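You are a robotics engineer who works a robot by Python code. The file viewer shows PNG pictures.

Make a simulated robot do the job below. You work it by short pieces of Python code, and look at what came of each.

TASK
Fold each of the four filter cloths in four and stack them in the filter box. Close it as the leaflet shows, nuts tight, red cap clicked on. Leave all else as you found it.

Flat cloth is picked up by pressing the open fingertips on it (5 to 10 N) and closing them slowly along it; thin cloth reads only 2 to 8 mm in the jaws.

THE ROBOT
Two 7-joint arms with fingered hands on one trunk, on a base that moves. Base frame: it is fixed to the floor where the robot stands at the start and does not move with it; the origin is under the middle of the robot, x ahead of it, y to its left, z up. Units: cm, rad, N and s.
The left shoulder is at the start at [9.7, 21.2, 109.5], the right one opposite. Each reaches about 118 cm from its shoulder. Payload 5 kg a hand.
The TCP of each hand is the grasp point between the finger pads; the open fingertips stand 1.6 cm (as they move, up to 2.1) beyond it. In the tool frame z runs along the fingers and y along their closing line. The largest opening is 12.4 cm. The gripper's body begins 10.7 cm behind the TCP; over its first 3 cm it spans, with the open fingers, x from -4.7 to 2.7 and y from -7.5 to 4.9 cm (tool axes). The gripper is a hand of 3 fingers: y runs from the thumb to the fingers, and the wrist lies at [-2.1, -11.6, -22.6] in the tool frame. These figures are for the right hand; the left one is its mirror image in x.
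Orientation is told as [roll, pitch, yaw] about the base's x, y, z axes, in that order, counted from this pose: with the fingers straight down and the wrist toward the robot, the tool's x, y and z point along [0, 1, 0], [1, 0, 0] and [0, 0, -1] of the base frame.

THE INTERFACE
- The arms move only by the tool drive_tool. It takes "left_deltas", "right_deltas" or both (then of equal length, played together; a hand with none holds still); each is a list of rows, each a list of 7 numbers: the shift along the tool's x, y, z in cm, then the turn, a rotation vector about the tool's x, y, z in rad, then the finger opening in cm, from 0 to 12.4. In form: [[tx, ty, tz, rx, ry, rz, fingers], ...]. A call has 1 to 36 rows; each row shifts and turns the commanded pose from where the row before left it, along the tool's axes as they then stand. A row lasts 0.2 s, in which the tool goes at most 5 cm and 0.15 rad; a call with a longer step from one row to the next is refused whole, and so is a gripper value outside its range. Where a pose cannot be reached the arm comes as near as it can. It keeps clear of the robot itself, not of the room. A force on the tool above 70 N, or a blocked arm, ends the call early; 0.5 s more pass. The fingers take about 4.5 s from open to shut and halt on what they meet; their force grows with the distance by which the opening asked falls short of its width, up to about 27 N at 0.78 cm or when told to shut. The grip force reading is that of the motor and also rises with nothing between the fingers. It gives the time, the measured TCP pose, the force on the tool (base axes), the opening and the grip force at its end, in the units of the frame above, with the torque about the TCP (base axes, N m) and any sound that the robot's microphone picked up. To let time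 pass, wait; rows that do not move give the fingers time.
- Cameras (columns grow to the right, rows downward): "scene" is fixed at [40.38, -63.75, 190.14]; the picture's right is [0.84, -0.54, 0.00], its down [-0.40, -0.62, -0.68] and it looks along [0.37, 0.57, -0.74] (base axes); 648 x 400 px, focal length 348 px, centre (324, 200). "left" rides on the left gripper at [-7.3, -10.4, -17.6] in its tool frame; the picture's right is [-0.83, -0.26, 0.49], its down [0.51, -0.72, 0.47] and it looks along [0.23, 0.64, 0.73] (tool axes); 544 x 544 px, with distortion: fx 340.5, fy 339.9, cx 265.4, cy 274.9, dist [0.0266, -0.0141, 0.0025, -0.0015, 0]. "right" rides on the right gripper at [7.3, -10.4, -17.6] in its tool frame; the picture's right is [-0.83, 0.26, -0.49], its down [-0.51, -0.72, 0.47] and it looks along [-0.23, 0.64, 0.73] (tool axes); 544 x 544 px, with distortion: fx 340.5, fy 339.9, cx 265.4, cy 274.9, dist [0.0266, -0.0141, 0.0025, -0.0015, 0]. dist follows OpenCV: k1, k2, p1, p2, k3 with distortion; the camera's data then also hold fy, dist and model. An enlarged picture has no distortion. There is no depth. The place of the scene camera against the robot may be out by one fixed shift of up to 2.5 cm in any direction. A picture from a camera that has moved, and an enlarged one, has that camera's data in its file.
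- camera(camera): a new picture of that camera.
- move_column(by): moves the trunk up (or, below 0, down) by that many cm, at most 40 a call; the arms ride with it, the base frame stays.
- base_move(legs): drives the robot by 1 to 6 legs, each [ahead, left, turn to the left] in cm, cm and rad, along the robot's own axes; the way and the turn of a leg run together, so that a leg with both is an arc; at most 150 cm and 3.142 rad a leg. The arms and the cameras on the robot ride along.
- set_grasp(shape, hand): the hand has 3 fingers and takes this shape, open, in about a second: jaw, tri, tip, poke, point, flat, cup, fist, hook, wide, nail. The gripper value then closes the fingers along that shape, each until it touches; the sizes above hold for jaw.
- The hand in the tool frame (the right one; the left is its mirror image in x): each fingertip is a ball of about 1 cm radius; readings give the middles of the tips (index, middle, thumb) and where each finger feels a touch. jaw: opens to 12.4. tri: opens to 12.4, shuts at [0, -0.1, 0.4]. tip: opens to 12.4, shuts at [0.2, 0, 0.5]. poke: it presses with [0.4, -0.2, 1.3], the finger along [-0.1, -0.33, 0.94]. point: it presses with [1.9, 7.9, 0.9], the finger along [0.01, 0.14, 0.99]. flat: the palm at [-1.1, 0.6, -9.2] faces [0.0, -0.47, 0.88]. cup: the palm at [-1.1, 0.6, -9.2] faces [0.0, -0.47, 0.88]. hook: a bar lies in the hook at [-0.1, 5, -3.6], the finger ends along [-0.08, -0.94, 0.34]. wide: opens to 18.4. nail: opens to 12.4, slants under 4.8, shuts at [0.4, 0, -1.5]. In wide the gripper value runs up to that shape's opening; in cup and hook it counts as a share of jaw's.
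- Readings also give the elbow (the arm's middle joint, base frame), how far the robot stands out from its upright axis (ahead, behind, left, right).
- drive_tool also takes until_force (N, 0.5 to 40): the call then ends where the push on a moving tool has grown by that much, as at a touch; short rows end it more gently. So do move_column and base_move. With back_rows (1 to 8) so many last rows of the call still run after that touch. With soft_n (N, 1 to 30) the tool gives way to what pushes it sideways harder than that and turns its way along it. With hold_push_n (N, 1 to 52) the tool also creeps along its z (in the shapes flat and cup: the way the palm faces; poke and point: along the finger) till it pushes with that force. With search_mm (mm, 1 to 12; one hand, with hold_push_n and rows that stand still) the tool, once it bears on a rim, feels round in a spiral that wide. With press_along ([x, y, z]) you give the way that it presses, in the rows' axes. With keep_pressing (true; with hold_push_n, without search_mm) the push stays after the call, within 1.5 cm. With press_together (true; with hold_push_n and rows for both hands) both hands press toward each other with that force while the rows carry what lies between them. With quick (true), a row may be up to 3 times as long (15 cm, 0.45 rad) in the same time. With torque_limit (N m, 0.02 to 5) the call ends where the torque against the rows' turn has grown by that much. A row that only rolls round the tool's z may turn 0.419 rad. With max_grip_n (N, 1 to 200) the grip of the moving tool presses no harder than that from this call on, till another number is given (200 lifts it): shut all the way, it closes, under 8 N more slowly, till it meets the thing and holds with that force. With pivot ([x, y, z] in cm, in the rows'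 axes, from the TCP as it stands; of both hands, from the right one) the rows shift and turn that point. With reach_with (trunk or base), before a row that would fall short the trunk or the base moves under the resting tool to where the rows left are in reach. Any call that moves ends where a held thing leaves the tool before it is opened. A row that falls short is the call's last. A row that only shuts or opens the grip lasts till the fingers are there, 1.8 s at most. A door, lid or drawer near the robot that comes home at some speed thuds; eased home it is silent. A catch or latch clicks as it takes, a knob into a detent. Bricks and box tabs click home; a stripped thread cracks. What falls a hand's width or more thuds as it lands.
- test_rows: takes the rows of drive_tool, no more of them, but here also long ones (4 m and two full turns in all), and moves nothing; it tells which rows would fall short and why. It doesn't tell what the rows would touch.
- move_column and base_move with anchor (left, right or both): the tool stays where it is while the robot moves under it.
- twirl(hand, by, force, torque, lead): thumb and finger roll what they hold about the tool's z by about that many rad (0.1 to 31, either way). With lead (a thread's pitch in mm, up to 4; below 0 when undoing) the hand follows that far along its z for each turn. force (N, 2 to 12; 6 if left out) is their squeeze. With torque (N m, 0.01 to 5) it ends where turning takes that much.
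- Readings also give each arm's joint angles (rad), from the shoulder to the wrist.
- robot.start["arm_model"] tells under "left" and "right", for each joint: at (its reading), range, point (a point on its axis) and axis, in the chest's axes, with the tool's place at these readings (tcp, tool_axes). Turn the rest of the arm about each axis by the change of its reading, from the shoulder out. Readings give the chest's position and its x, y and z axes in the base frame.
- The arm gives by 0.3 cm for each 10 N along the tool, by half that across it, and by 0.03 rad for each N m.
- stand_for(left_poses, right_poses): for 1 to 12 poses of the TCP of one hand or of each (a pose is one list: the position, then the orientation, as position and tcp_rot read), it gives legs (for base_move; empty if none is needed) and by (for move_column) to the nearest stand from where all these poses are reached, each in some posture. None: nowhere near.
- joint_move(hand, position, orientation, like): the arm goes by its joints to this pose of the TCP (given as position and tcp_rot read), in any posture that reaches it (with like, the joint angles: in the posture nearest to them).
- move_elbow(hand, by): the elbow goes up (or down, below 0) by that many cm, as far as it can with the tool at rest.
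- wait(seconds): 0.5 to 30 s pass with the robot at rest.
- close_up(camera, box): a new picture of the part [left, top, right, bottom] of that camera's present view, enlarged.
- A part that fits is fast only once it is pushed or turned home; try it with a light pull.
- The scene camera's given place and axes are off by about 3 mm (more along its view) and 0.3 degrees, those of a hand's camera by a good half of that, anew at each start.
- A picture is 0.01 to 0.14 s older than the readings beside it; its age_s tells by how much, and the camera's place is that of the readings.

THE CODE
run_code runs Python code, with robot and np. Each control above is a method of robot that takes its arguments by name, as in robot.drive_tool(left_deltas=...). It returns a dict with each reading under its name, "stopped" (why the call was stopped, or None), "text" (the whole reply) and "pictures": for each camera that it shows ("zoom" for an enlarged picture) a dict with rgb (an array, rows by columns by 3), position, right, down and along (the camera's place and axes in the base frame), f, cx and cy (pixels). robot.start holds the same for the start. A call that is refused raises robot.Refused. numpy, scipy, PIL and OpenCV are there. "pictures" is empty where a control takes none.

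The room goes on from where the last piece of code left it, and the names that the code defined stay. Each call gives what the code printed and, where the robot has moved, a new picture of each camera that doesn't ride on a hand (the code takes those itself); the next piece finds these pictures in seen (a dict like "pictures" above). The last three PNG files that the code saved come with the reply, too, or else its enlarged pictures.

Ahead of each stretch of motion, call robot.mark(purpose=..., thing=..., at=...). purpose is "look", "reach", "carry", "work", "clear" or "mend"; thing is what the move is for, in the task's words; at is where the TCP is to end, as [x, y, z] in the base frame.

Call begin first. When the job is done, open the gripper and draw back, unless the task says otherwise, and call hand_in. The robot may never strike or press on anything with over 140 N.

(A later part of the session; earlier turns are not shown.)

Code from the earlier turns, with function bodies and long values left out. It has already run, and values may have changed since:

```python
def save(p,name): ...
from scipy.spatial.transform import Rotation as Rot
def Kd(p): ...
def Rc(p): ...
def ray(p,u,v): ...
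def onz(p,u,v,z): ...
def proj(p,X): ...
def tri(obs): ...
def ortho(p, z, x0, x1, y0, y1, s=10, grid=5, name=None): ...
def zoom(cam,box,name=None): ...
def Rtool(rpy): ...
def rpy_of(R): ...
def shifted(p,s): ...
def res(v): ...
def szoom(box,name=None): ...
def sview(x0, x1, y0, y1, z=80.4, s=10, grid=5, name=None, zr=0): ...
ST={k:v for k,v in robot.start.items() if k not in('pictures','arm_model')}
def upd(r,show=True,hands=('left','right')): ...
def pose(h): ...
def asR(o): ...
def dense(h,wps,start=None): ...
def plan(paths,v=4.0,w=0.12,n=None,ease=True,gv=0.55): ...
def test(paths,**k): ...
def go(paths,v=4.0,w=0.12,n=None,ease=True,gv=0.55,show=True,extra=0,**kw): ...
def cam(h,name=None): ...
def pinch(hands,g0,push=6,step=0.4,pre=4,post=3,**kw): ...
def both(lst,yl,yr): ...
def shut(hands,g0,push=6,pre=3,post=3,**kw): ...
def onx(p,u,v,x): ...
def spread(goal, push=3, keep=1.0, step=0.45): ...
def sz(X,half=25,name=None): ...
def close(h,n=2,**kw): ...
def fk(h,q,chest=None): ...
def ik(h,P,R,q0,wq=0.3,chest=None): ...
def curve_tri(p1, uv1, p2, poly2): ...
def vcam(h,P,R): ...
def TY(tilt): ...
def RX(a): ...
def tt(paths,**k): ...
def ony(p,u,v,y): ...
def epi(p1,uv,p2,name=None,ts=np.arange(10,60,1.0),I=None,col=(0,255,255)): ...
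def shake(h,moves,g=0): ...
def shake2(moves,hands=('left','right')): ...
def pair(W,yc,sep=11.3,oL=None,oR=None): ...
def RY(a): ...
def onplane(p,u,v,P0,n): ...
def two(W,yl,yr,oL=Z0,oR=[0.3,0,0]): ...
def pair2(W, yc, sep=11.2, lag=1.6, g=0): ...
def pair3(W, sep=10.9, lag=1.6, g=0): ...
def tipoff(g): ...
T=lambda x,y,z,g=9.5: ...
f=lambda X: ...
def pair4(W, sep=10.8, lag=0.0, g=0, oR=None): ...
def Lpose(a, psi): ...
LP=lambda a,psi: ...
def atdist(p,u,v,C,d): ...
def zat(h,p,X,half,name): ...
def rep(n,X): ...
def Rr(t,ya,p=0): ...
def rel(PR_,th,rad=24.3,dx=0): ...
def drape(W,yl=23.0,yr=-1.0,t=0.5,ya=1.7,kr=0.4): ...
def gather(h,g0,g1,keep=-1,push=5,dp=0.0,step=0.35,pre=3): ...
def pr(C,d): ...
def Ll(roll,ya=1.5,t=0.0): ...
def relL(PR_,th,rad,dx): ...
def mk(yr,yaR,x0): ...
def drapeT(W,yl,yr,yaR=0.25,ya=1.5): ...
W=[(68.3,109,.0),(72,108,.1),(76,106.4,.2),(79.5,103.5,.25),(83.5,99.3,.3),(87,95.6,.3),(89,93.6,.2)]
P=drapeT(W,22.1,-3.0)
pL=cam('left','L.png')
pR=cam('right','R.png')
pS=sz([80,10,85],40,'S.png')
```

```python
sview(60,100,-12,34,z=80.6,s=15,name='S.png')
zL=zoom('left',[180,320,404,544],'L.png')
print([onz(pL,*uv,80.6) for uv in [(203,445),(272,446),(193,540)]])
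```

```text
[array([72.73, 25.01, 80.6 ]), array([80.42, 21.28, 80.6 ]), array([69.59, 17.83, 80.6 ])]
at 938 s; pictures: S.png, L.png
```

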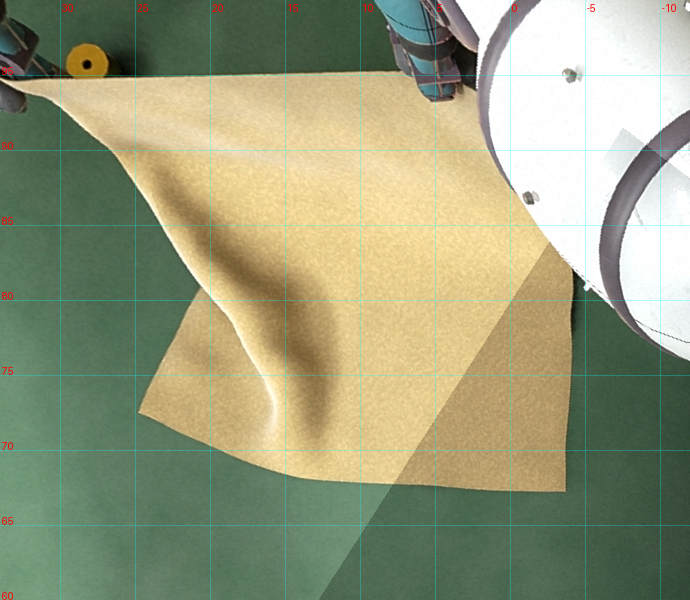

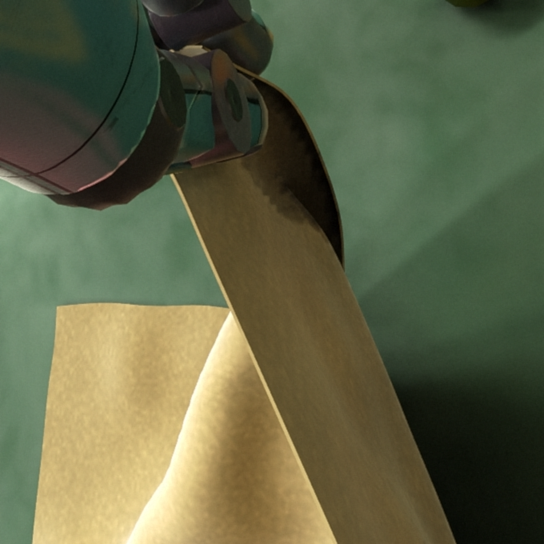

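```python
print({k:v for k,v in ST.items() if 'left' in k and ('joint' in k or 'elbow' in k)})
for ya in (1.8,2.1,2.4):
  for ro,t in ((0,0),(0.3,0),(-0.3,0),(0,0.3),(0,-0.3)):
    print(ya,ro,t,end=' '); tt({'left':[([89,22.1,93.6],Ll(ro,ya,t),0)]})
```

```text
{'left_joint angles': [2.546, 0.412, -2.039, 1.258, 1.503, -1.82, 2.194], 'left_elbow': [52.72, 37.42, 123.19], "left joints allow a turn about the tool's z of": [3.84, -0.873]}
1.8 0 0 5 every row is in reach
1.8 0.3 0 5 every row is in reach
1.8 -0.3 0 6 every row is in reach
1.8 0 0.3 6 every row is in reach
1.8 0 -0.3 6 every row is in reach
2.1 0 0 7 every row is in reach
2.1 0.3 0 7 every row is in reach
2.1 -0.3 0 8 every row is in reach
2.1 0 0.3 8 every row is in reach
2.1 0 -0.3 8 every row is in reach
2.4 0 0 10 every row is in reach
2.4 0.3 0 10 left hand would fall short: row 9 (row 9: joint 3, 6 at its end (1 is at the shoulder); short by 0.2 cm and 0.087 rad; no clear posture reaches the last pose from here; it does with the base 10.0 cm ahead and 0.0 to the left; it does with the tool turned by [0
2.4 -0.3 0 10 every row is in reach
2.4 0 0.3 10 every row is in reach
2.4 0 -0.3 10 every row is in reach
at 938 s; pictures: scene
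```

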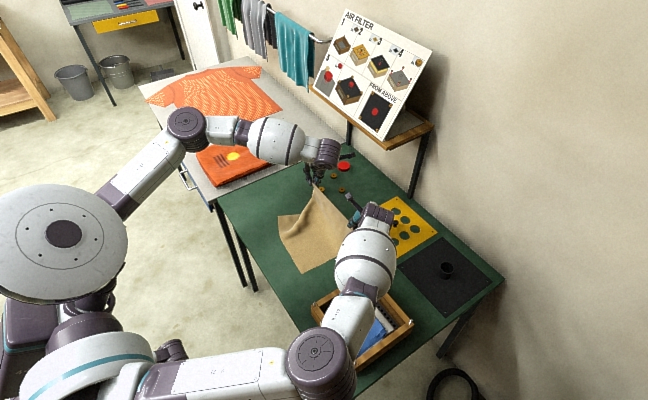

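```python
def drapeT(W,yl,yr,yaR=0.25,ya=2.25,kl=1.0):
    return {'left':[([x,yl,z],RY(min(p,0)*kl-0.1)@Rtool([0,0,ya]),0) for x,z,p in W],'right':[([x,yr,z],RY(p)@Rtool([0.5,0,yaR]),0) for x,z,p in W]}
Wup=[(84,99,.2),(76,106,.1),(66,111.5,0)]
Wdn=[(66.3,108.8,.0),(70,107.8,.1),(74.5,106,.2),(78.5,102.5,.25),(82.5,98.3,.3),(85.5,95,.3),(86.5,93.6,.2)]
Wf=[(81,93.3,-.05),(76,91.8,-.3),(72,88.5,-.5),(69.9,85.2,-.6),(69.4,83.5,-.65)]
for ya in (2.0,2.25,2.45):
  for x0 in (66,68):
    Wu=Wup[:2]+[(x0,111.5,0)]; Wd=[(x0+.3,108.8,0)]+Wdn[1:]
    A=drapeT(Wu[:1],22.1,-3,ya=1.8); Bq=drapeT(Wu[1:]+Wd+Wf,22.1,-3,ya=ya)
    print(ya,x0,end=' '); tt({h:A[h]+Bq[h] for h in A},v=8,w=0.14)
```

```text
2.0 66 35 left hand would fall short: row 11, 12, 28, 29, 30, 31, 32, 33, 34, 35 (row 11: joint 1, 6 at its end (1 is at the shoulder); short by 0.9 cm and 0.0 rad; another posture of the arm reaches the last pose; with reach_with the robot looks for a place from which 
2.0 68 34 left hand would fall short: row 11, 27, 28, 29, 30, 31, 32, 33, 34 (row 11: joint 1, 6 at its end (1 is at the shoulder); short by 1.4 cm and 0.0 rad; another posture of the arm reaches the last pose; with reach_with the robot looks for a place from which the 
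2.25 66 39 left hand would fall short: row 13, 14, 15, 16, 17, 18, 29, 30, 31, 32, 33, 34, 35, 36 (row 13: joint 1, 7 at its end (1 is at the shoulder); short by 2.3 cm and 0.0 rad; another posture of the arm reaches the last pose; with reach_with the robot looks for a p
2.25 68 36 left hand would fall short: row 13, 14, 29, 30, 31, 32, 33, 34, 35, 36 (row 13: joint 1, 7 at its end (1 is at the shoulder); short by 1.9 cm and 0.0 rad; another posture of the arm reaches the last pose; with reach_with the robot looks for a place from which 
2.45 66 39 left hand would fall short: row 14, 15, 16, 17, 18, 19, 28, 29, 30, 31, 32, 33, 34, 35, 36 (row 14: joint 1, 7 at its end (1 is at the shoulder); short by 2.2 cm and 0.052 rad; another posture of the arm reaches the last pose; with reach_with the robot looks f
2.45 68 39 left hand would fall short: row 14, 15, 16, 17, 18, 19, 28, 29, 30, 31, 32, 33, 34, 35, 36 (row 14: joint 1, 7 at its end (1 is at the shoulder); short by 1.7 cm and 0.052 rad; another posture of the arm reaches the last pose; with reach_with the robot looks f
at 938 s; pictures: scene
```

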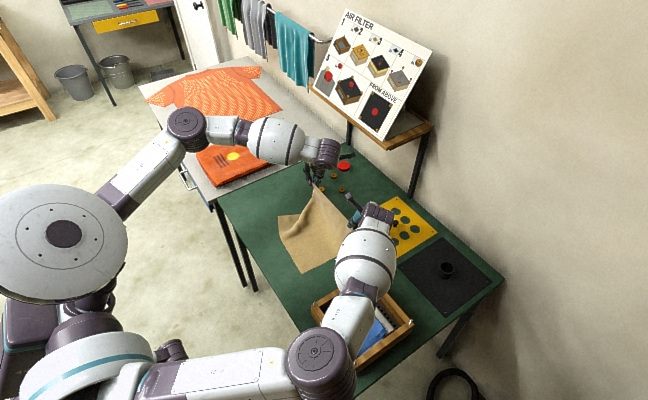

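```python
def dT(W,yl=23.1,yr=-2.0):
    return {'left':[([x,yl,z],RY(pl)@Rtool([0,0,ya]),0) for x,z,p,pl,ya in W],'right':[([x,yr,z],RY(p)@Rtool([0.5,0,0.25]),0) for x,z,p,pl,ya in W]}
Wup=[(87,103,.1,-0.05,1.85),(84,112,0,-0.1,2.3)]
Wdn=[(82.5,108,-.1,-.15,2.3),(77.5,104.2,-.25,-.15,2.2),(72,99.3,-.3,-.1,1.9),(68,95.5,-.3,-.1,1.7),(66.5,93.6,-.2,-.1,1.6)]
Wf=[(70,93.3,.05,0,1.7),(75,91.8,.3,0.05,1.9),(79,88.5,.5,.1,2.1),(81.1,85.2,.6,.15,2.2),(81.6,83.4,.65,.15,2.25)]
tt(dT(Wup+Wdn+Wf),v=8,w=0.14)
```

```text
25 every row is in reach
at 938 s; pictures: scene
```

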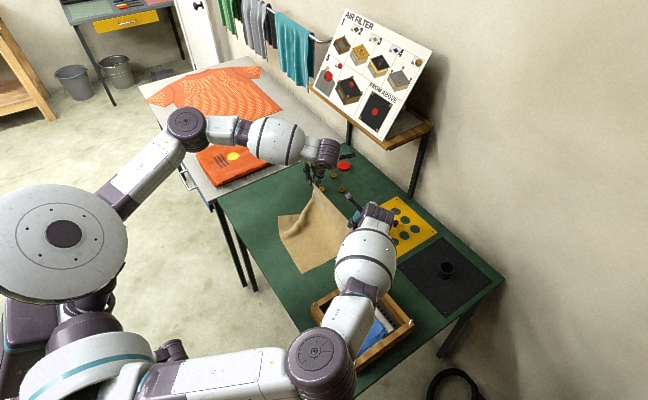

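```python
robot.mark(purpose='mend',thing='tan filter cloth: lift to take out the ridge',at=[84,23.1,112])
r=go(dT(Wup),v=2.8,extra=8)
pL=cam('left','L.png'); pR=cam('right','R.png'); pS=sz([84,10,97],45,'S.png')
```

```text
t 941.6 stopped: None
  left [83.99, 23.07, 112.0] [-0.075, 0.065, 2.304] F [1.1, -0.5, -0.1] T [0.09, 0.18, 0.05] w 0.0 gf 6.7
  right [84.06, -1.98, 111.98] [0.503, 0.004, 0.25] F [0.4, -0.5, -0.5] T [0.08, 0.06, 0.04] w 0.0 gf 6.6
   | left_mean force: [0.86, -0.46, -0.03]
   | right_mean force: [0.38, -0.48, -0.47]
at 942 s; pictures: scene, L.png, R.png, S.png
```

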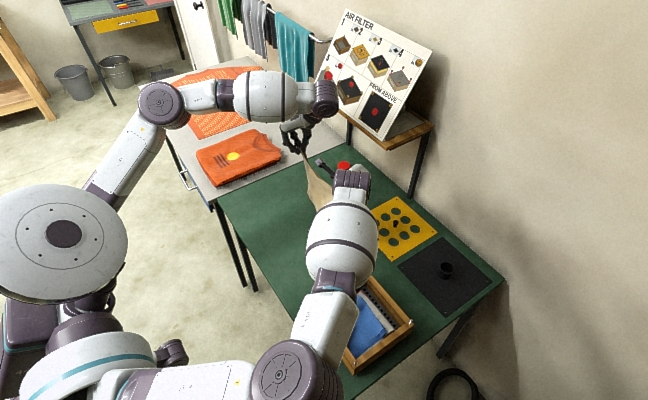

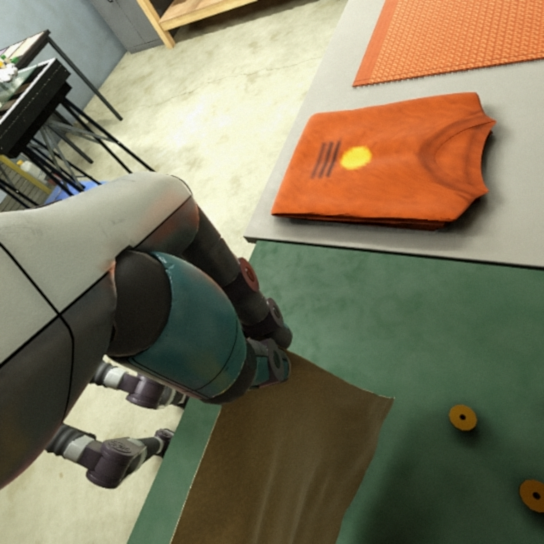

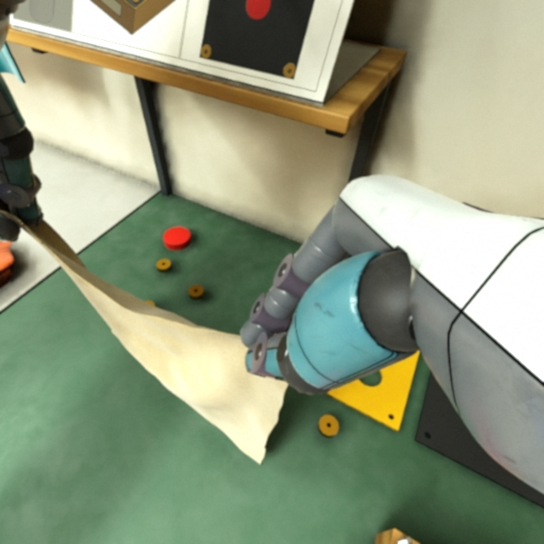

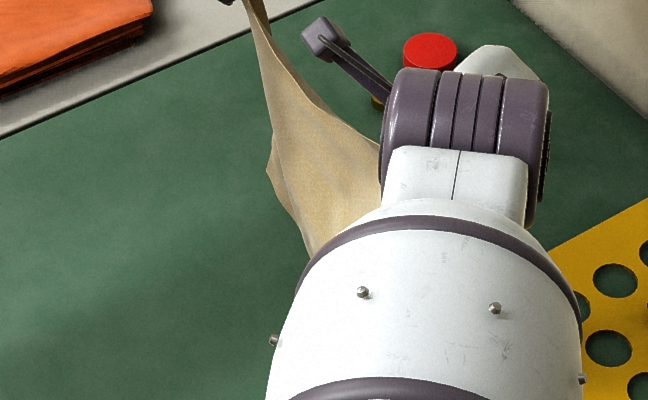

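```python
print('C',tri([(pL,394,398),(pS,266,168)]), [onz(pL,394,398,z) for z in (84,85)], 'A',[onz(pR,260,464,z) for z in (84,85)])
robot.mark(purpose='work',thing='tan filter cloth: first fold',at=[66.5,23.1,93.6])
P=dT(Wdn)
if tt(P,v=2.6): r=go(P,v=2.6,extra=2)
pL=cam('left','L.png'); pR=cam('right','R.png'); pS=sz([76,10,85],40,'S.png')
```

```text
C (array([87.85, 26.5 , 84.67]), [0.23, 0.23]) [array([87.93, 26.43, 84.  ]), array([88.08, 26.3 , 85.  ])] A [array([83.74, -2.23, 84.  ]), array([83.54, -2.32, 85.  ])]
12 every row is in reach
t 945.6 stopped: None
  left [66.51, 23.04, 93.62] [-0.096, 0.007, 1.599] F [0.9, -0.9, -0.2] T [0.13, 0.14, 0.09] w 0.0 gf 7.1
  right [66.54, -2.0, 93.58] [0.448, -0.199, 0.249] F [0.5, -0.1, -0.4] T [0.05, 0.04, 0.05] w 0.0 gf 7.3
   | left_mean force: [0.7, -0.67, -0.4]
   | right_mean force: [0.45, -0.21, -0.58]
at 946 s; pictures: scene, L.png, R.png, S.png
```

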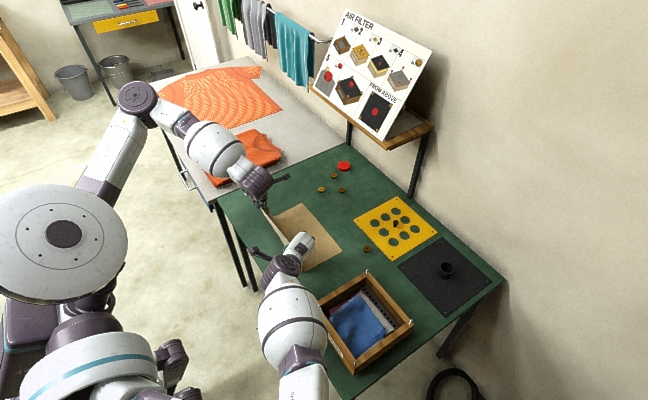

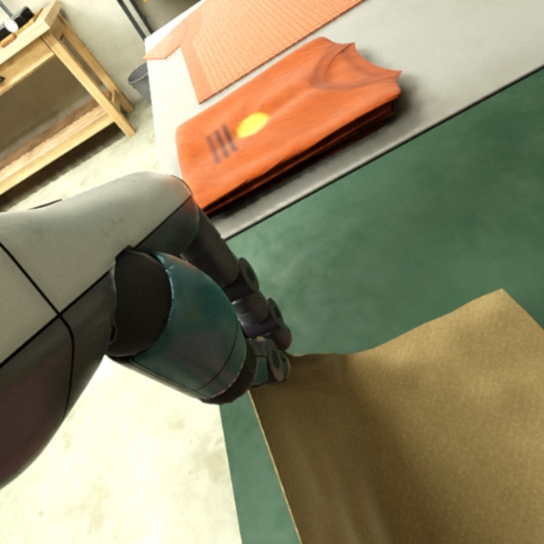

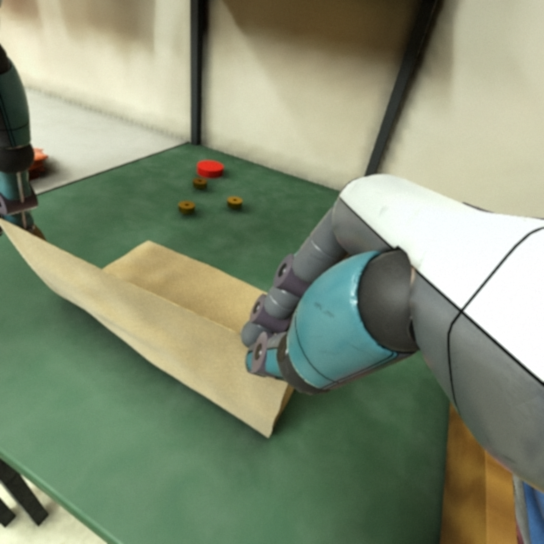

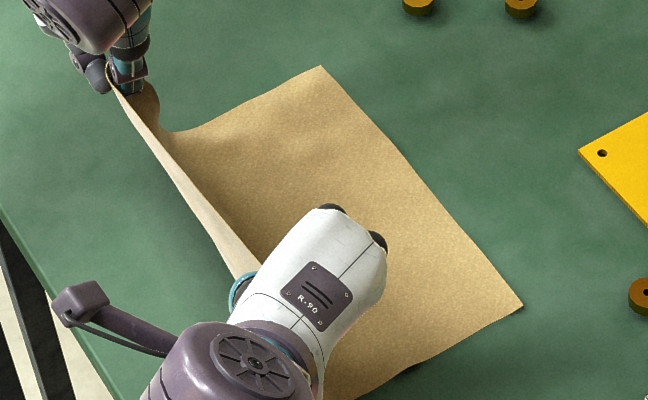

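```python
C=onz(pS,321,65,80.55); A=onz(pS,524,306,80.55); print(C,A,np.linalg.norm(C-A), onz(pL,502,289,80.55),onz(pR,149,240,80.55))
print('sideL',onz(pS,250,100,80.55),onz(pS,200,126,80.6),'sideR',onz(pS,440,350,80.55),onz(pS,360,398,80.55), onz(pR,270,437,81))
s1=sz(pose('left')[0],9,'S.png')
```

```text
[84.47 25.69 80.55] [84.94 -3.53 80.55] 29.22500973906248 [84.56 25.96 80.55] [84.8  25.91 80.55]
sideL [77.56 25.5  80.55] [72.76 25.2  80.6 ] sideR [77.56 -3.37 80.55] [70.54 -3.65 80.55] [68.13 -3.35 81.  ]
at 946 s; pictures: S.png
```

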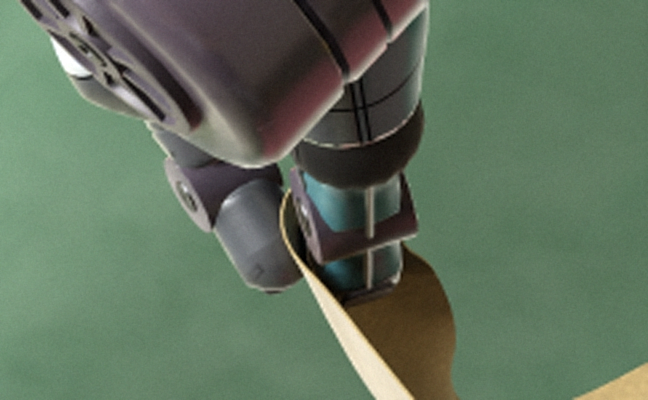

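```python
LW=[(71,23.2,93.2,0,1.75),(76.3,23.35,91.7,.05,1.95),(80.1,23.5,88.4,.1,2.15),(81.9,23.6,85.2,.15,2.25),(82.3,23.6,83.5,.2,2.3)]
RW=[(71.2,-2,93.3,.05),(76.6,-2,91.8,.3),(80.5,-1.95,88.5,.5),(82.6,-1.9,85.2,.6),(83.1,-1.9,83.5,.65)]
P={'left':[([x,y,z],RY(p)@Rtool([0,0,ya]),0) for x,y,z,p,ya in LW],'right':[([x,y,z],RY(p)@Rtool([0.4,0,0.1]),0) for x,y,z,p in RW]}
robot.mark(purpose='work',thing='tan filter cloth: first fold',at=[82.3,23.6,83.5])
if tt(P,v=2.2): r=go(P,v=2.2,extra=2)
pL=cam('left','L.png'); pR=cam('right','R.png'); pS=sz([77,10,82],34,'S.png')
```

```text
12 right hand would fall short: row 10, 11, 12 (row 10: joint 2 at its end (1 is at the shoulder); short by 0.8 cm and 0.017 rad; another posture of the arm reaches the last pose; with reach_with the robot looks for a place from which the rows are in reach)
at 946 s; pictures: scene, L.png, R.png, S.png
```

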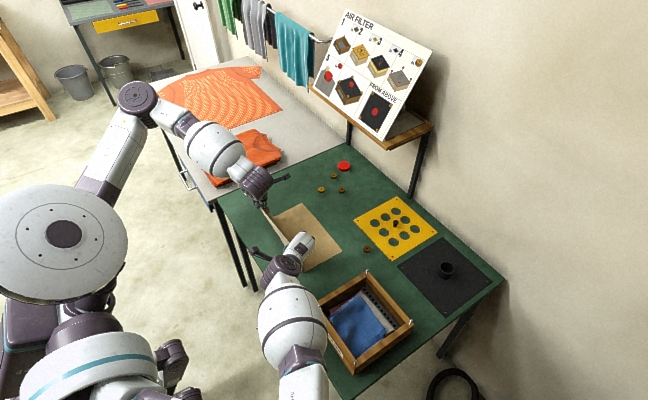

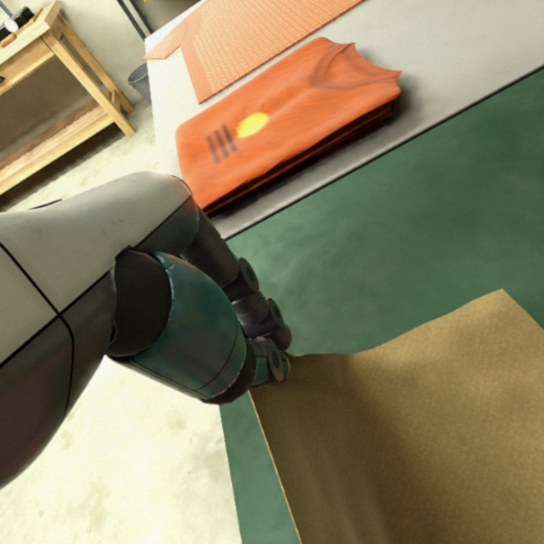

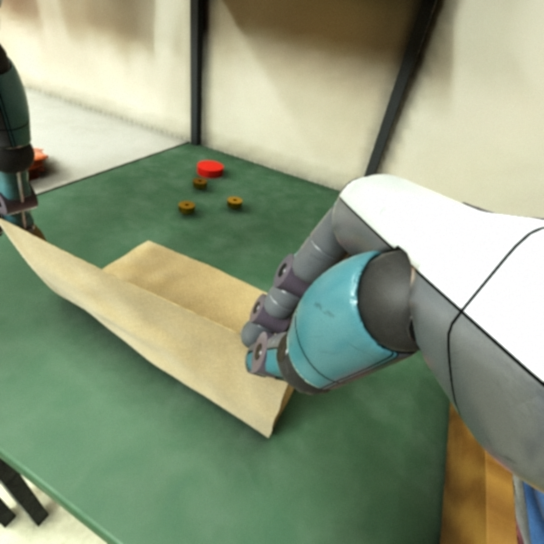

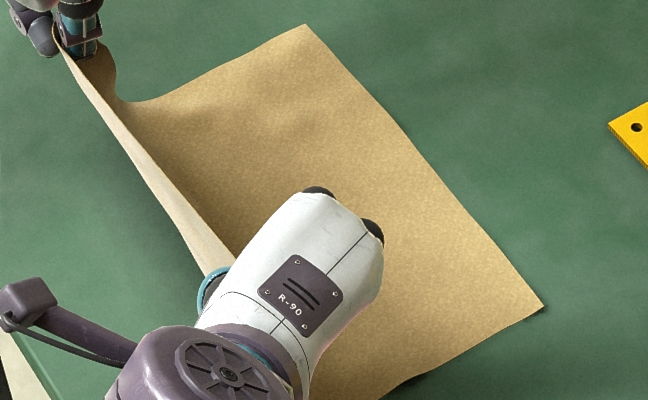

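```python
P['right']=[([x,y,z],RY(p*0.9)@Rtool([0.52,0,0.27]),0) for x,y,z,p in RW]
if tt(P,v=2.2): r=go(P,v=2.2,extra=2)
pL=cam('left','L.png'); pR=cam('right','R.png'); pS=sz([77,10,82],34,'S.png')
```

```text
12 every row is in reach
t 949.1 stopped: None
  left [82.38, 23.7, 83.61] [0.143, -0.136, 2.29] F [0.7, -0.5, 0.0] T [0.06, 0.11, 0.01] w 0.0 gf 6.5
  right [82.93, -2.05, 83.44] [0.7, 0.559, 0.321] F [0.9, -0.3, -0.7] T [0.1, 0.16, 0.04] w 0.0 gf 6.9
   | left_mean force: [0.86, -0.5, -0.13]
   | right_mean force: [0.75, -0.58, -0.39]
at 950 s; pictures: scene, L.png, R.png, S.png
```

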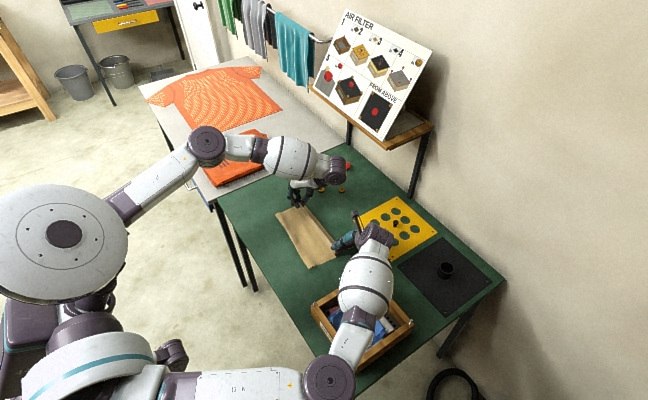

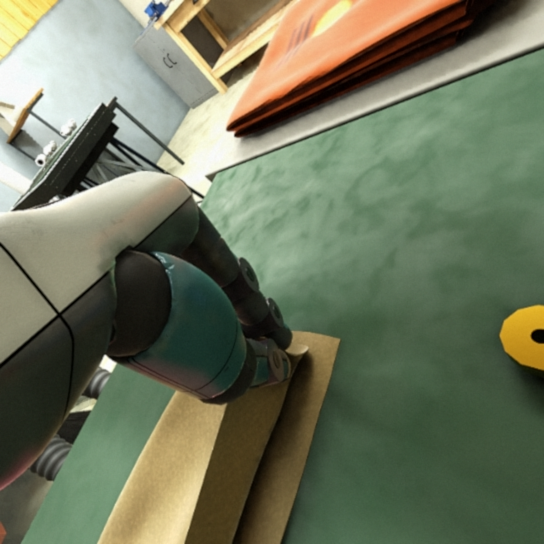

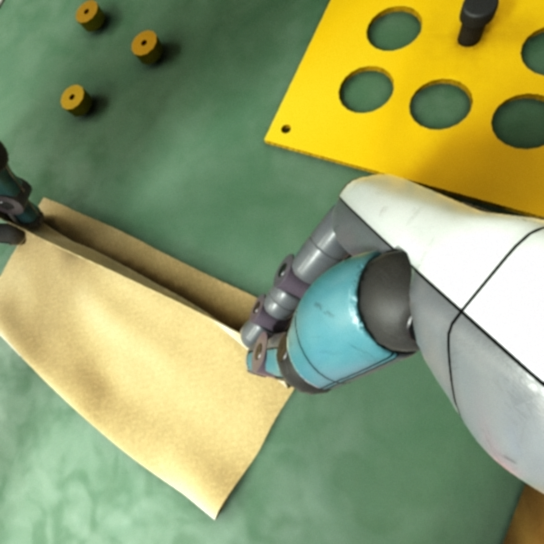

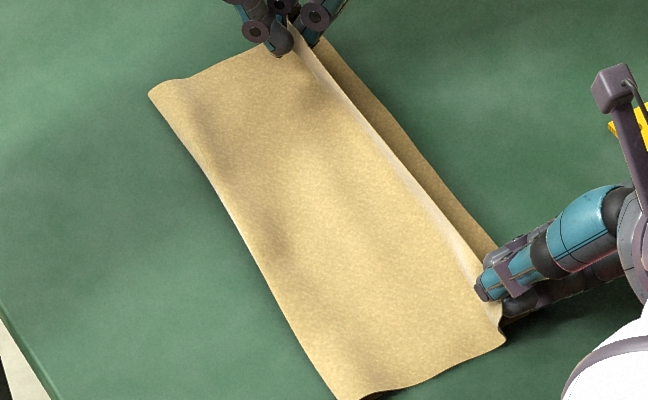

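```python
PL,RL=pose('left');PR,RR=pose('right')
robot.mark(purpose='clear',thing='tan filter cloth',at=[76,14,96])
P={'left':[(PL+[0,0,0.2],RL,1.3),(PL+[2.0,0.5,2.2],RL,1.8),(PL+[1.5,0,7],Rtool([0,0,1.9]),2.4),([79,19,95],Rtool([0,0,1.1]),3.2),([74,10,95],Rtool([0,0,0.3]),4.0)],
   'right':[(PR+[0,0,0.2],RR,1.3),(PR+[2.2,-0.3,1.8],RR,1.8),(PR+[2.8,-2.5,6],RY(0.4)@Rtool([0.6,0,0.3]),2.4),([86,-9,93],RY(0.15)@Rtool([0.8,0,0.35]),3.0),([86,-11.5,94],[0.9,0,0.39],3)]}
if tt(P,v=3,w=0.14): r=go(P,v=3,w=0.14,extra=1)
pL=cam('left','L.png'); pR=cam('right','R.png')
sview(60,92,-12,32,z=80.8,s=17,name='S.png')
```

```text
20 right hand would fall short: row 4 (row 4: joint 2 at its end (1 is at the shoulder); short by 2.1 cm and 0.0 rad; another posture of the arm reaches the last pose; with reach_with the robot looks for a place from which the rows are in reach)
at 951 s; pictures: scene, L.png, R.png, S.png
```

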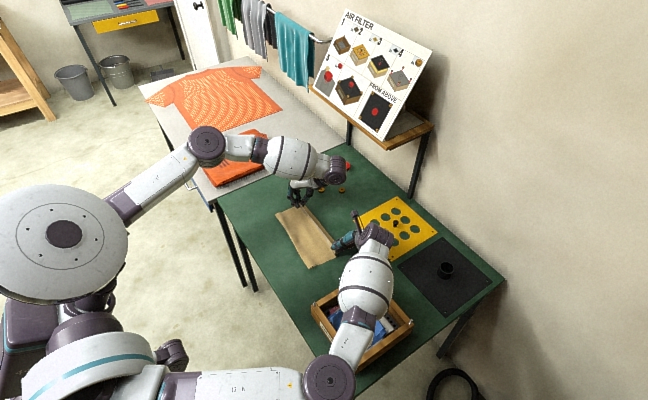

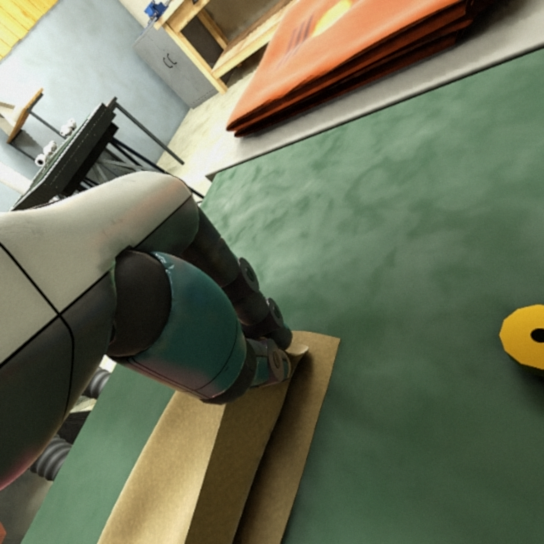

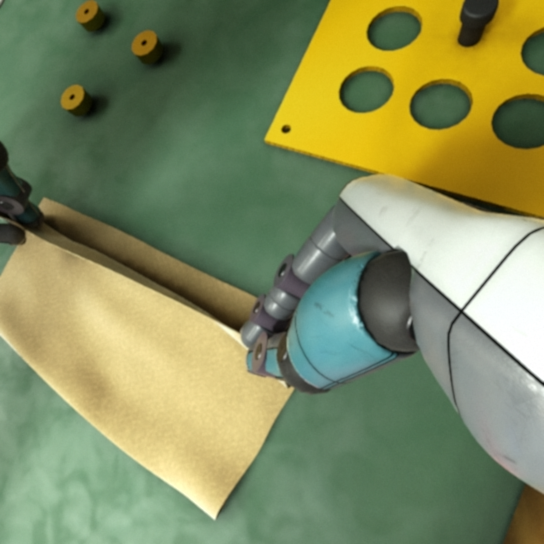

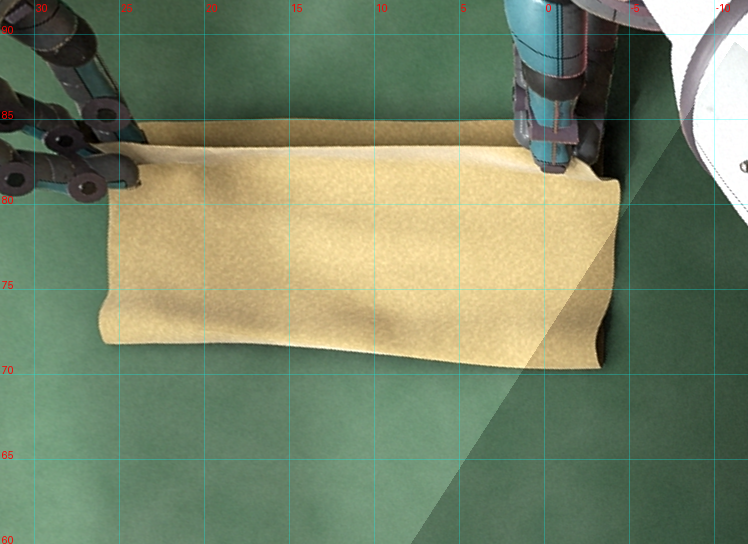

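```python
P['right']=[(PR+[0,0,0.2],RR,1.3),(PR+[2.0,-0.3,2.0],RY(0.42)@Rtool([0.55,0,0.3]),1.8),(PR+[2.6,-2.5,6],RY(0.28)@Rtool([0.62,0,0.33]),2.4),([86,-9,93],RY(0.1)@Rtool([0.8,0,0.36]),3.0),([86,-11.5,94],[0.9,0,0.39],3)]
if tt(P,v=3,w=0.14): r=go(P,v=3,w=0.14,extra=1)
pL=cam('left','L.png'); pR=cam('right','R.png')
sview(60,92,-12,32,z=80.8,s=17,name='S.png')
```

```text
20 every row is in reach
t 958.9 stopped: None
  left [73.96, 10.06, 95.01] [-0.005, -0.002, 0.298] F [0.9, -0.7, 0.0] T [0.13, 0.15, 0.06] w 3.95 gf 0.0
  right [86.02, -11.44, 94.02] [0.899, 0.004, 0.388] F [1.1, -0.9, -0.6] T [0.15, 0.12, 0.16] w 3.04 gf 0.0
at 959 s; pictures: scene, L.png, R.png, S.png
```

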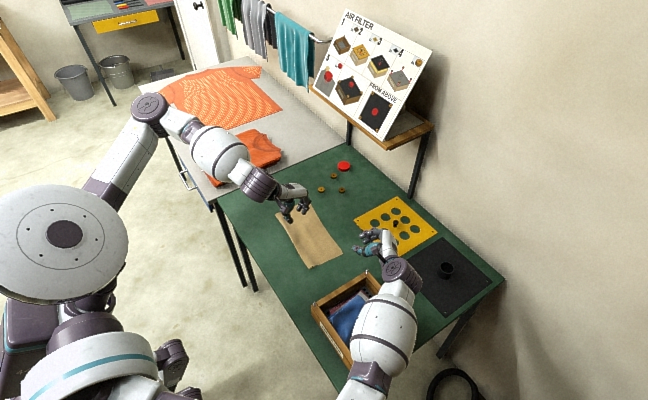

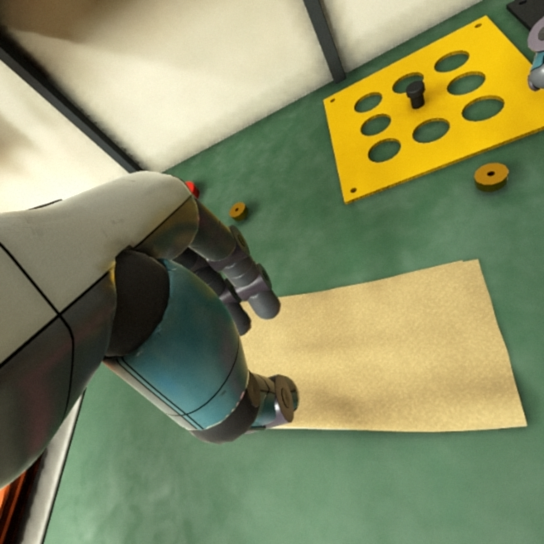

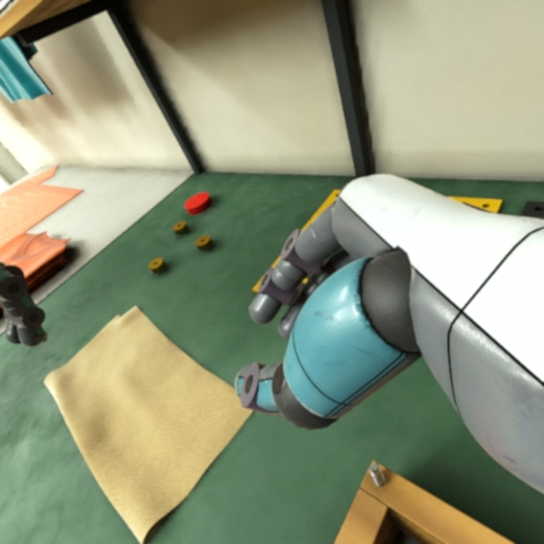

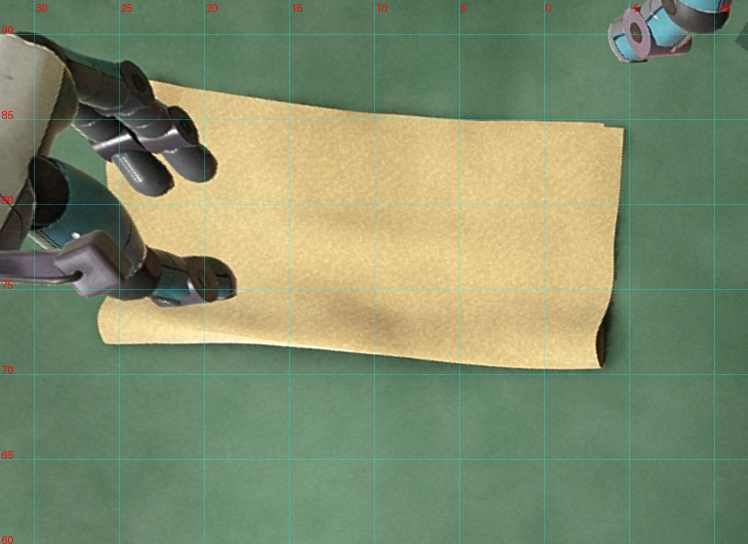

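```python
zR=zoom('right',[110,440,214,544],'R.png'); pS=sz([73,-2,81],9,'S.png'); zL=zoom('left',[440,340,544,444],'L.png')
```

```text
at 959 s; pictures: R.png, S.png, L.png
```

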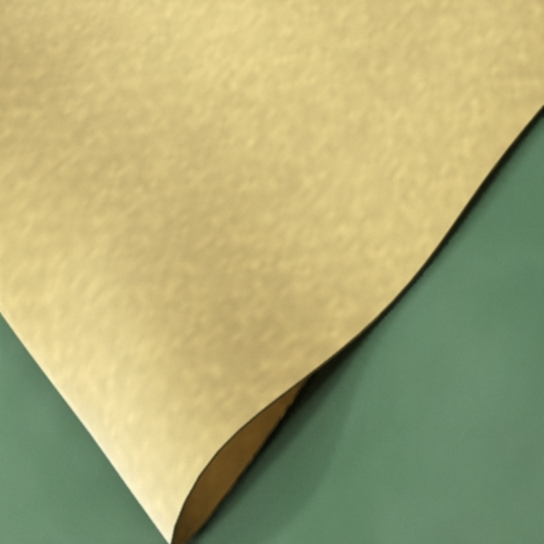

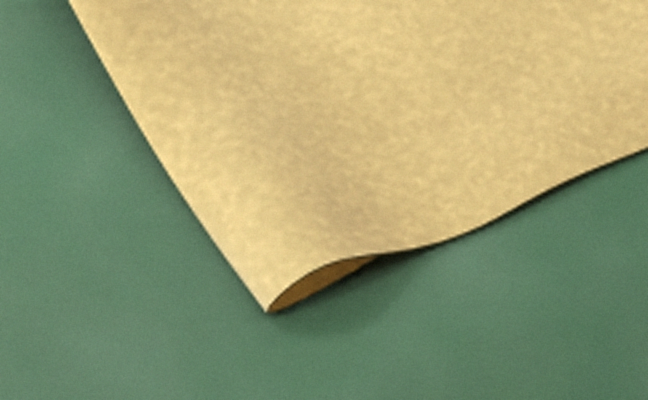

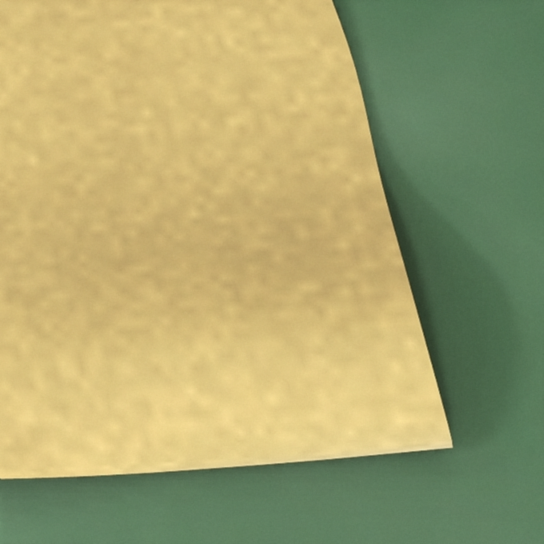

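```python
edgeL=[(452,446),(440,390),(420,320),(400,250),(380,170),(355,70),(333,0)]
print(tri([(zL,452,446),(pS,267,312),(zR,171,544)]))
for uv in [(280,290),(305,270),(340,258),(375,254),(420,248),(470,233),(530,200)]: print(uv,curve_tri(pS,uv,zL,edgeL))
print(onz(zL,0,479,80.8),onz(zL,230,468,80.8))
```

```text
(array([70.61, -3.05, 80.31]), [0.19, 0.13, 0.31])
(280, 290) (array([70.9, -3.2, 81. ]), 0.01, array([444., 409.]))
(305, 270) (array([71.5, -3.2, 81.3]), 0.01, array([430., 355.]))
(340, 258) (array([72.4, -3.3, 81.2]), 0.01, array([412., 291.]))
(375, 254) (array([73.2, -3.4, 80.8]), 0.0, array([396., 233.]))
(420, 248) (array([74.3, -3.6, 80.3]), 0.0, array([379., 166.]))
(470, 233) (array([75.5, -3.8, 80.1]), 0.0, array([359.,  87.]))
(530, 200) (array([77. , -3.9, 80.3]), 0.11, array([333.,   0.]))
[70.44  2.54 80.8 ] [70.35 -0.45 80.8 ]
at 959 s; pictures: none, as the robot has not moved
```

```python
G=np.array([72.35,-1.1,82.5]); oP=RY(-0.025)@Rtool([0,0,0])
robot.mark(purpose='reach',thing='tan filter cloth crease',at=[72.35,-1.1,81.8])
P={'left':[(G+[0,1,5],Rtool([0,0,0.05]),4.4),(G,oP,4.4),(G-[0,0,0.5],oP,4.4)]}
if tt(P,v=3): r=go(P,v=3,extra=1)
rows=[[0,0,0,0,0,0,4.4]]*6
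r=robot.drive_tool(left_deltas=rows,hold_push_n=7,max_grip_n=7); upd(r,hands=('left',))
pL=cam('left'); pR=cam('right')
zR=zat('right',pR,[73,-2,81],70,'R.png'); zL=zat('left',pL,[73,-2,81],70,'L.png')
pS=sz([73,-2,81],10,'S.png'); print(ST['left_fingertips'])
```

```text
8 every row is in reach
t 961.0 stopped: None
  left [72.29, -1.12, 82.0] [0.0, -0.021, 0.005] F [0.7, -0.4, 0.3] T [0.07, 0.14, 0.02] w 4.29 gf 0.0
t 962.4 stopped: None
  left [72.31, -1.06, 81.74] [-0.002, -0.016, 0.005] F [1.7, 0.0, 5.1] T [0.02, 0.27, -0.01] w 4.33 gf 0.0
   | left_mean force: [0.88, -0.1, 5.32]
   | left_touch: [-, -, [-0.5, -3.58, 1.61]]
   | right_mean force: [0.7, -0.78, -0.54]
[[-0.77, 3.21, 0.55], [1.56, 3.13, 0.5], [0.01, -3.19, 0.24]]
at 962 s; pictures: scene, R.png, L.png, S.png
```

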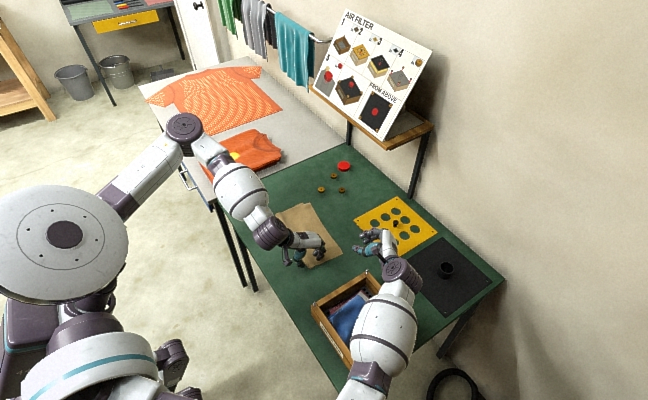

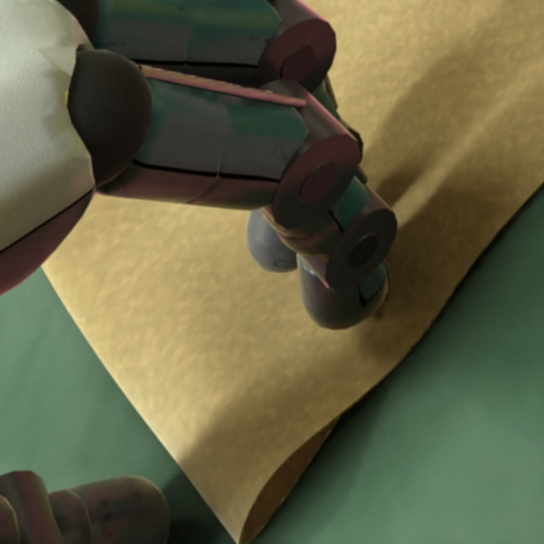

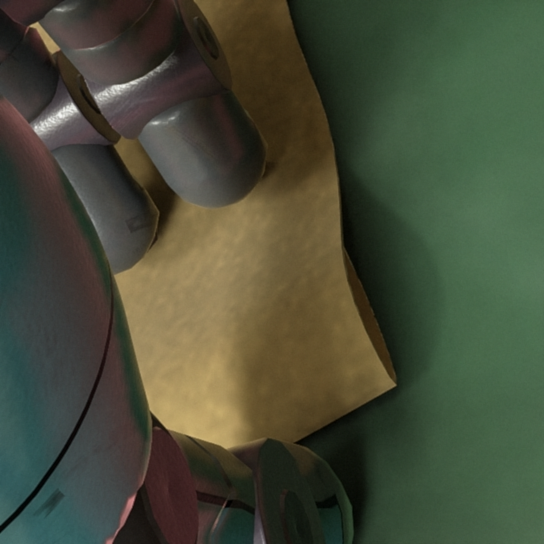

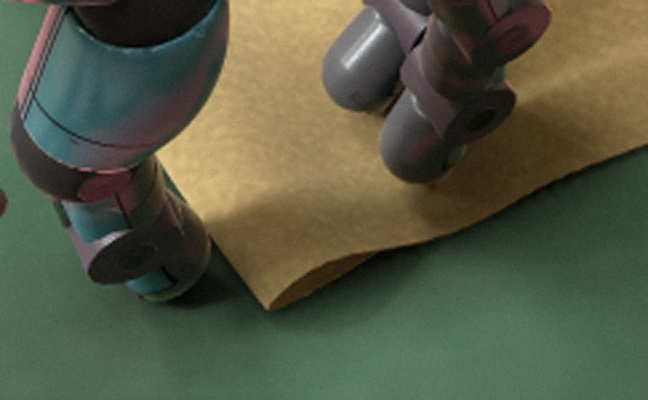

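```python
robot.mark(purpose='work',thing='tan filter cloth crease: pinch',at=[74,-1.1,81.8])
rows=[[0,0,0,0.012,0,0,4.4]]*3+[[0,0,0,0,0,0,4.4]]*3
print(RY(0.03).round(3)@np.array([1,0,0]), (pose('left')[1]@Rot.from_rotvec([0.03,0,0]).as_matrix())[:,1])
r=robot.drive_tool(left_deltas=rows,hold_push_n=7,max_grip_n=7); upd(r,hands=('left',)); print(r['left_fingertips'])
r=gather('left',4.4,2.6,keep=-1,push=7,pre=1)
pL=cam('left'); pR=cam('right')
zR=zat('right',pR,[73,-2,81],60,'R.png'); zL=zat('left',pL,[73,-2,81],60,'L.png')
pS=sz([73,-2,81],9,'S.png')
```

```text
[ 1.    0.   -0.03] [ 1.    0.   -0.01]
t 964.1 stopped: None
  left [72.43, -1.08, 81.77] [0.0, 0.005, 0.0] F [1.1, 0.3, 7.8] T [0.05, -0.19, 0.08] w 4.18 gf 0.1
   | left_mean force: [1.1, -0.16, 7.1]
   | right_mean force: [0.74, -0.89, -0.57]
[[-0.88, 3.09, 0.55], [1.55, 3.23, 0.51], [-0.03, -3.33, 0.36]]
t 966.4 stopped: None
  left [73.3, -1.12, 81.65] [0.0, 0.01, -0.002] F [2.2, -0.6, 5.6] T [0.05, 0.0, 0.04] w 2.93 gf 6.6
   | left_mean force: [1.35, -0.73, 6.23]
   | right_mean force: [0.78, -0.84, -0.58]
[[-0.84, 2.14, 0.38], [1.56, 2.4, 0.45], [-0.04, -1.68, 0.22]] None
at 966 s; pictures: scene, R.png, L.png, S.png
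```

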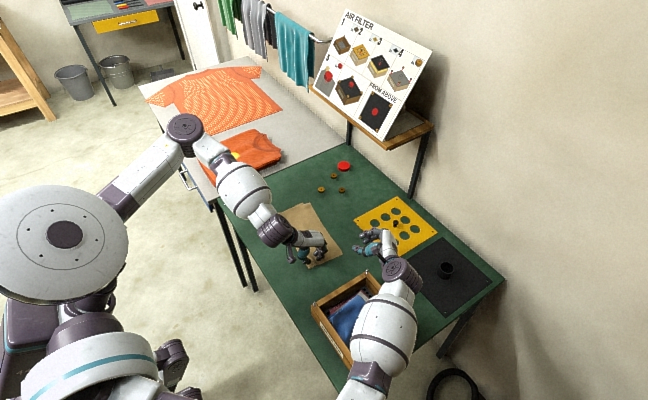

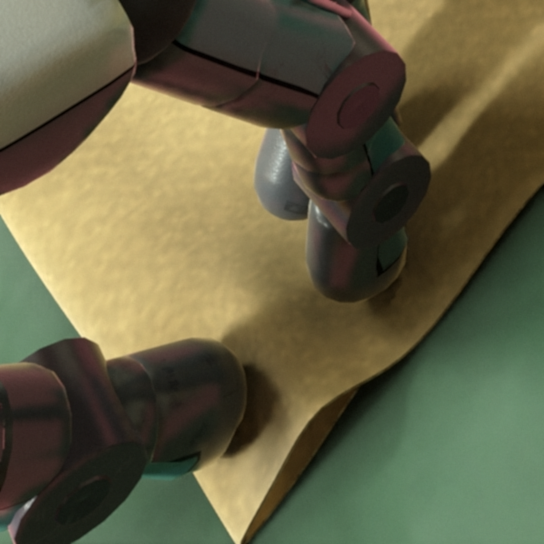

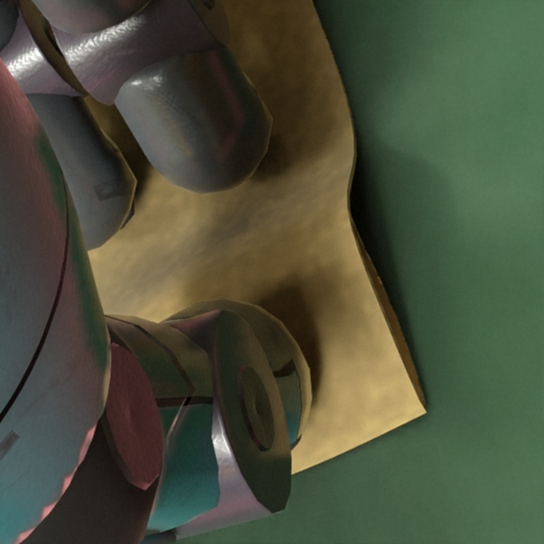

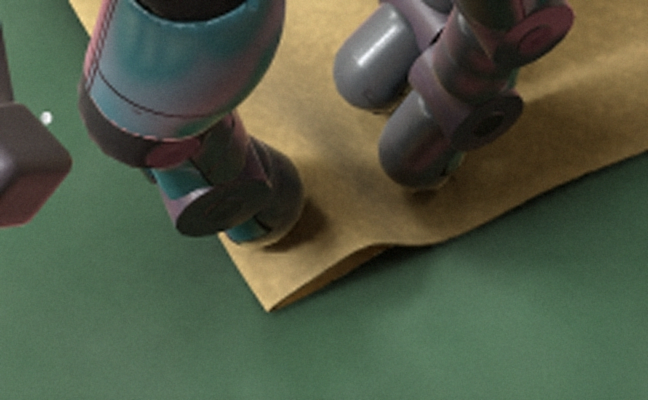

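```python
robot.mark(purpose='mend',thing='tan filter cloth crease: pinch',at=[72.4,-1.1,81.8])
oP=RY(-0.008)@Rtool([0,0,0])
r=go({'left':[([73.2,-1.1,82.6],oP,3.0),([72.5,-1.1,82.6],oP,4.4),([72.5,-1.1,81.95],oP,4.4)]},v=0.6,extra=2)
T0=np.array(r['left_wrist_torque']);F0=np.array(r['left_mean force'])
r=robot.drive_tool(left_deltas=[[0,0,0,0,0,0,4.4]]*7,hold_push_n=8,max_grip_n=10); upd(r,hands=('left',)); print(r['left_fingertips'],T0,F0)
print([robot.wait(seconds=0.5)['left_wrist_torque'] for _ in range(1)])
pL=cam('left'); zL=zat('left',pL,[73,-2,81],70,'L.png'); pS=sz([73,-2,81],9,'S.png')
```

```text
t 968.3 stopped: None
  left [72.42, -1.08, 81.72] [0.002, -0.007, -0.002] F [1.2, -0.6, 2.7] T [0.1, 0.05, 0.06] w 4.29 gf 0.0
   | left_mean force: [1.02, -0.53, 1.96]
   | right_mean force: [0.55, -0.54, -0.81]
t 970.2 stopped: None
  left [72.4, -1.1, 81.73] [-0.002, -0.005, 0.0] F [0.7, 0.1, 8.9] T [0.03, 0.27, 0.02] w 4.22 gf 0.1
   | left_mean force: [1.09, 0.62, 7.54]
   | left_touch: [-, -, [-0.49, -3.58, 1.59]]
   | right_mean force: [0.53, -0.54, -0.81]
[[-0.81, 3.17, 0.44], [1.71, 3.09, 0.41], [0.0, -3.28, 0.39]] [0.1  0.05 0.06] [ 1.02 -0.53  1.96]
[[-0.02, 0.04, 0.0]]
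at 971 s; pictures: scene, L.png, S.png
```

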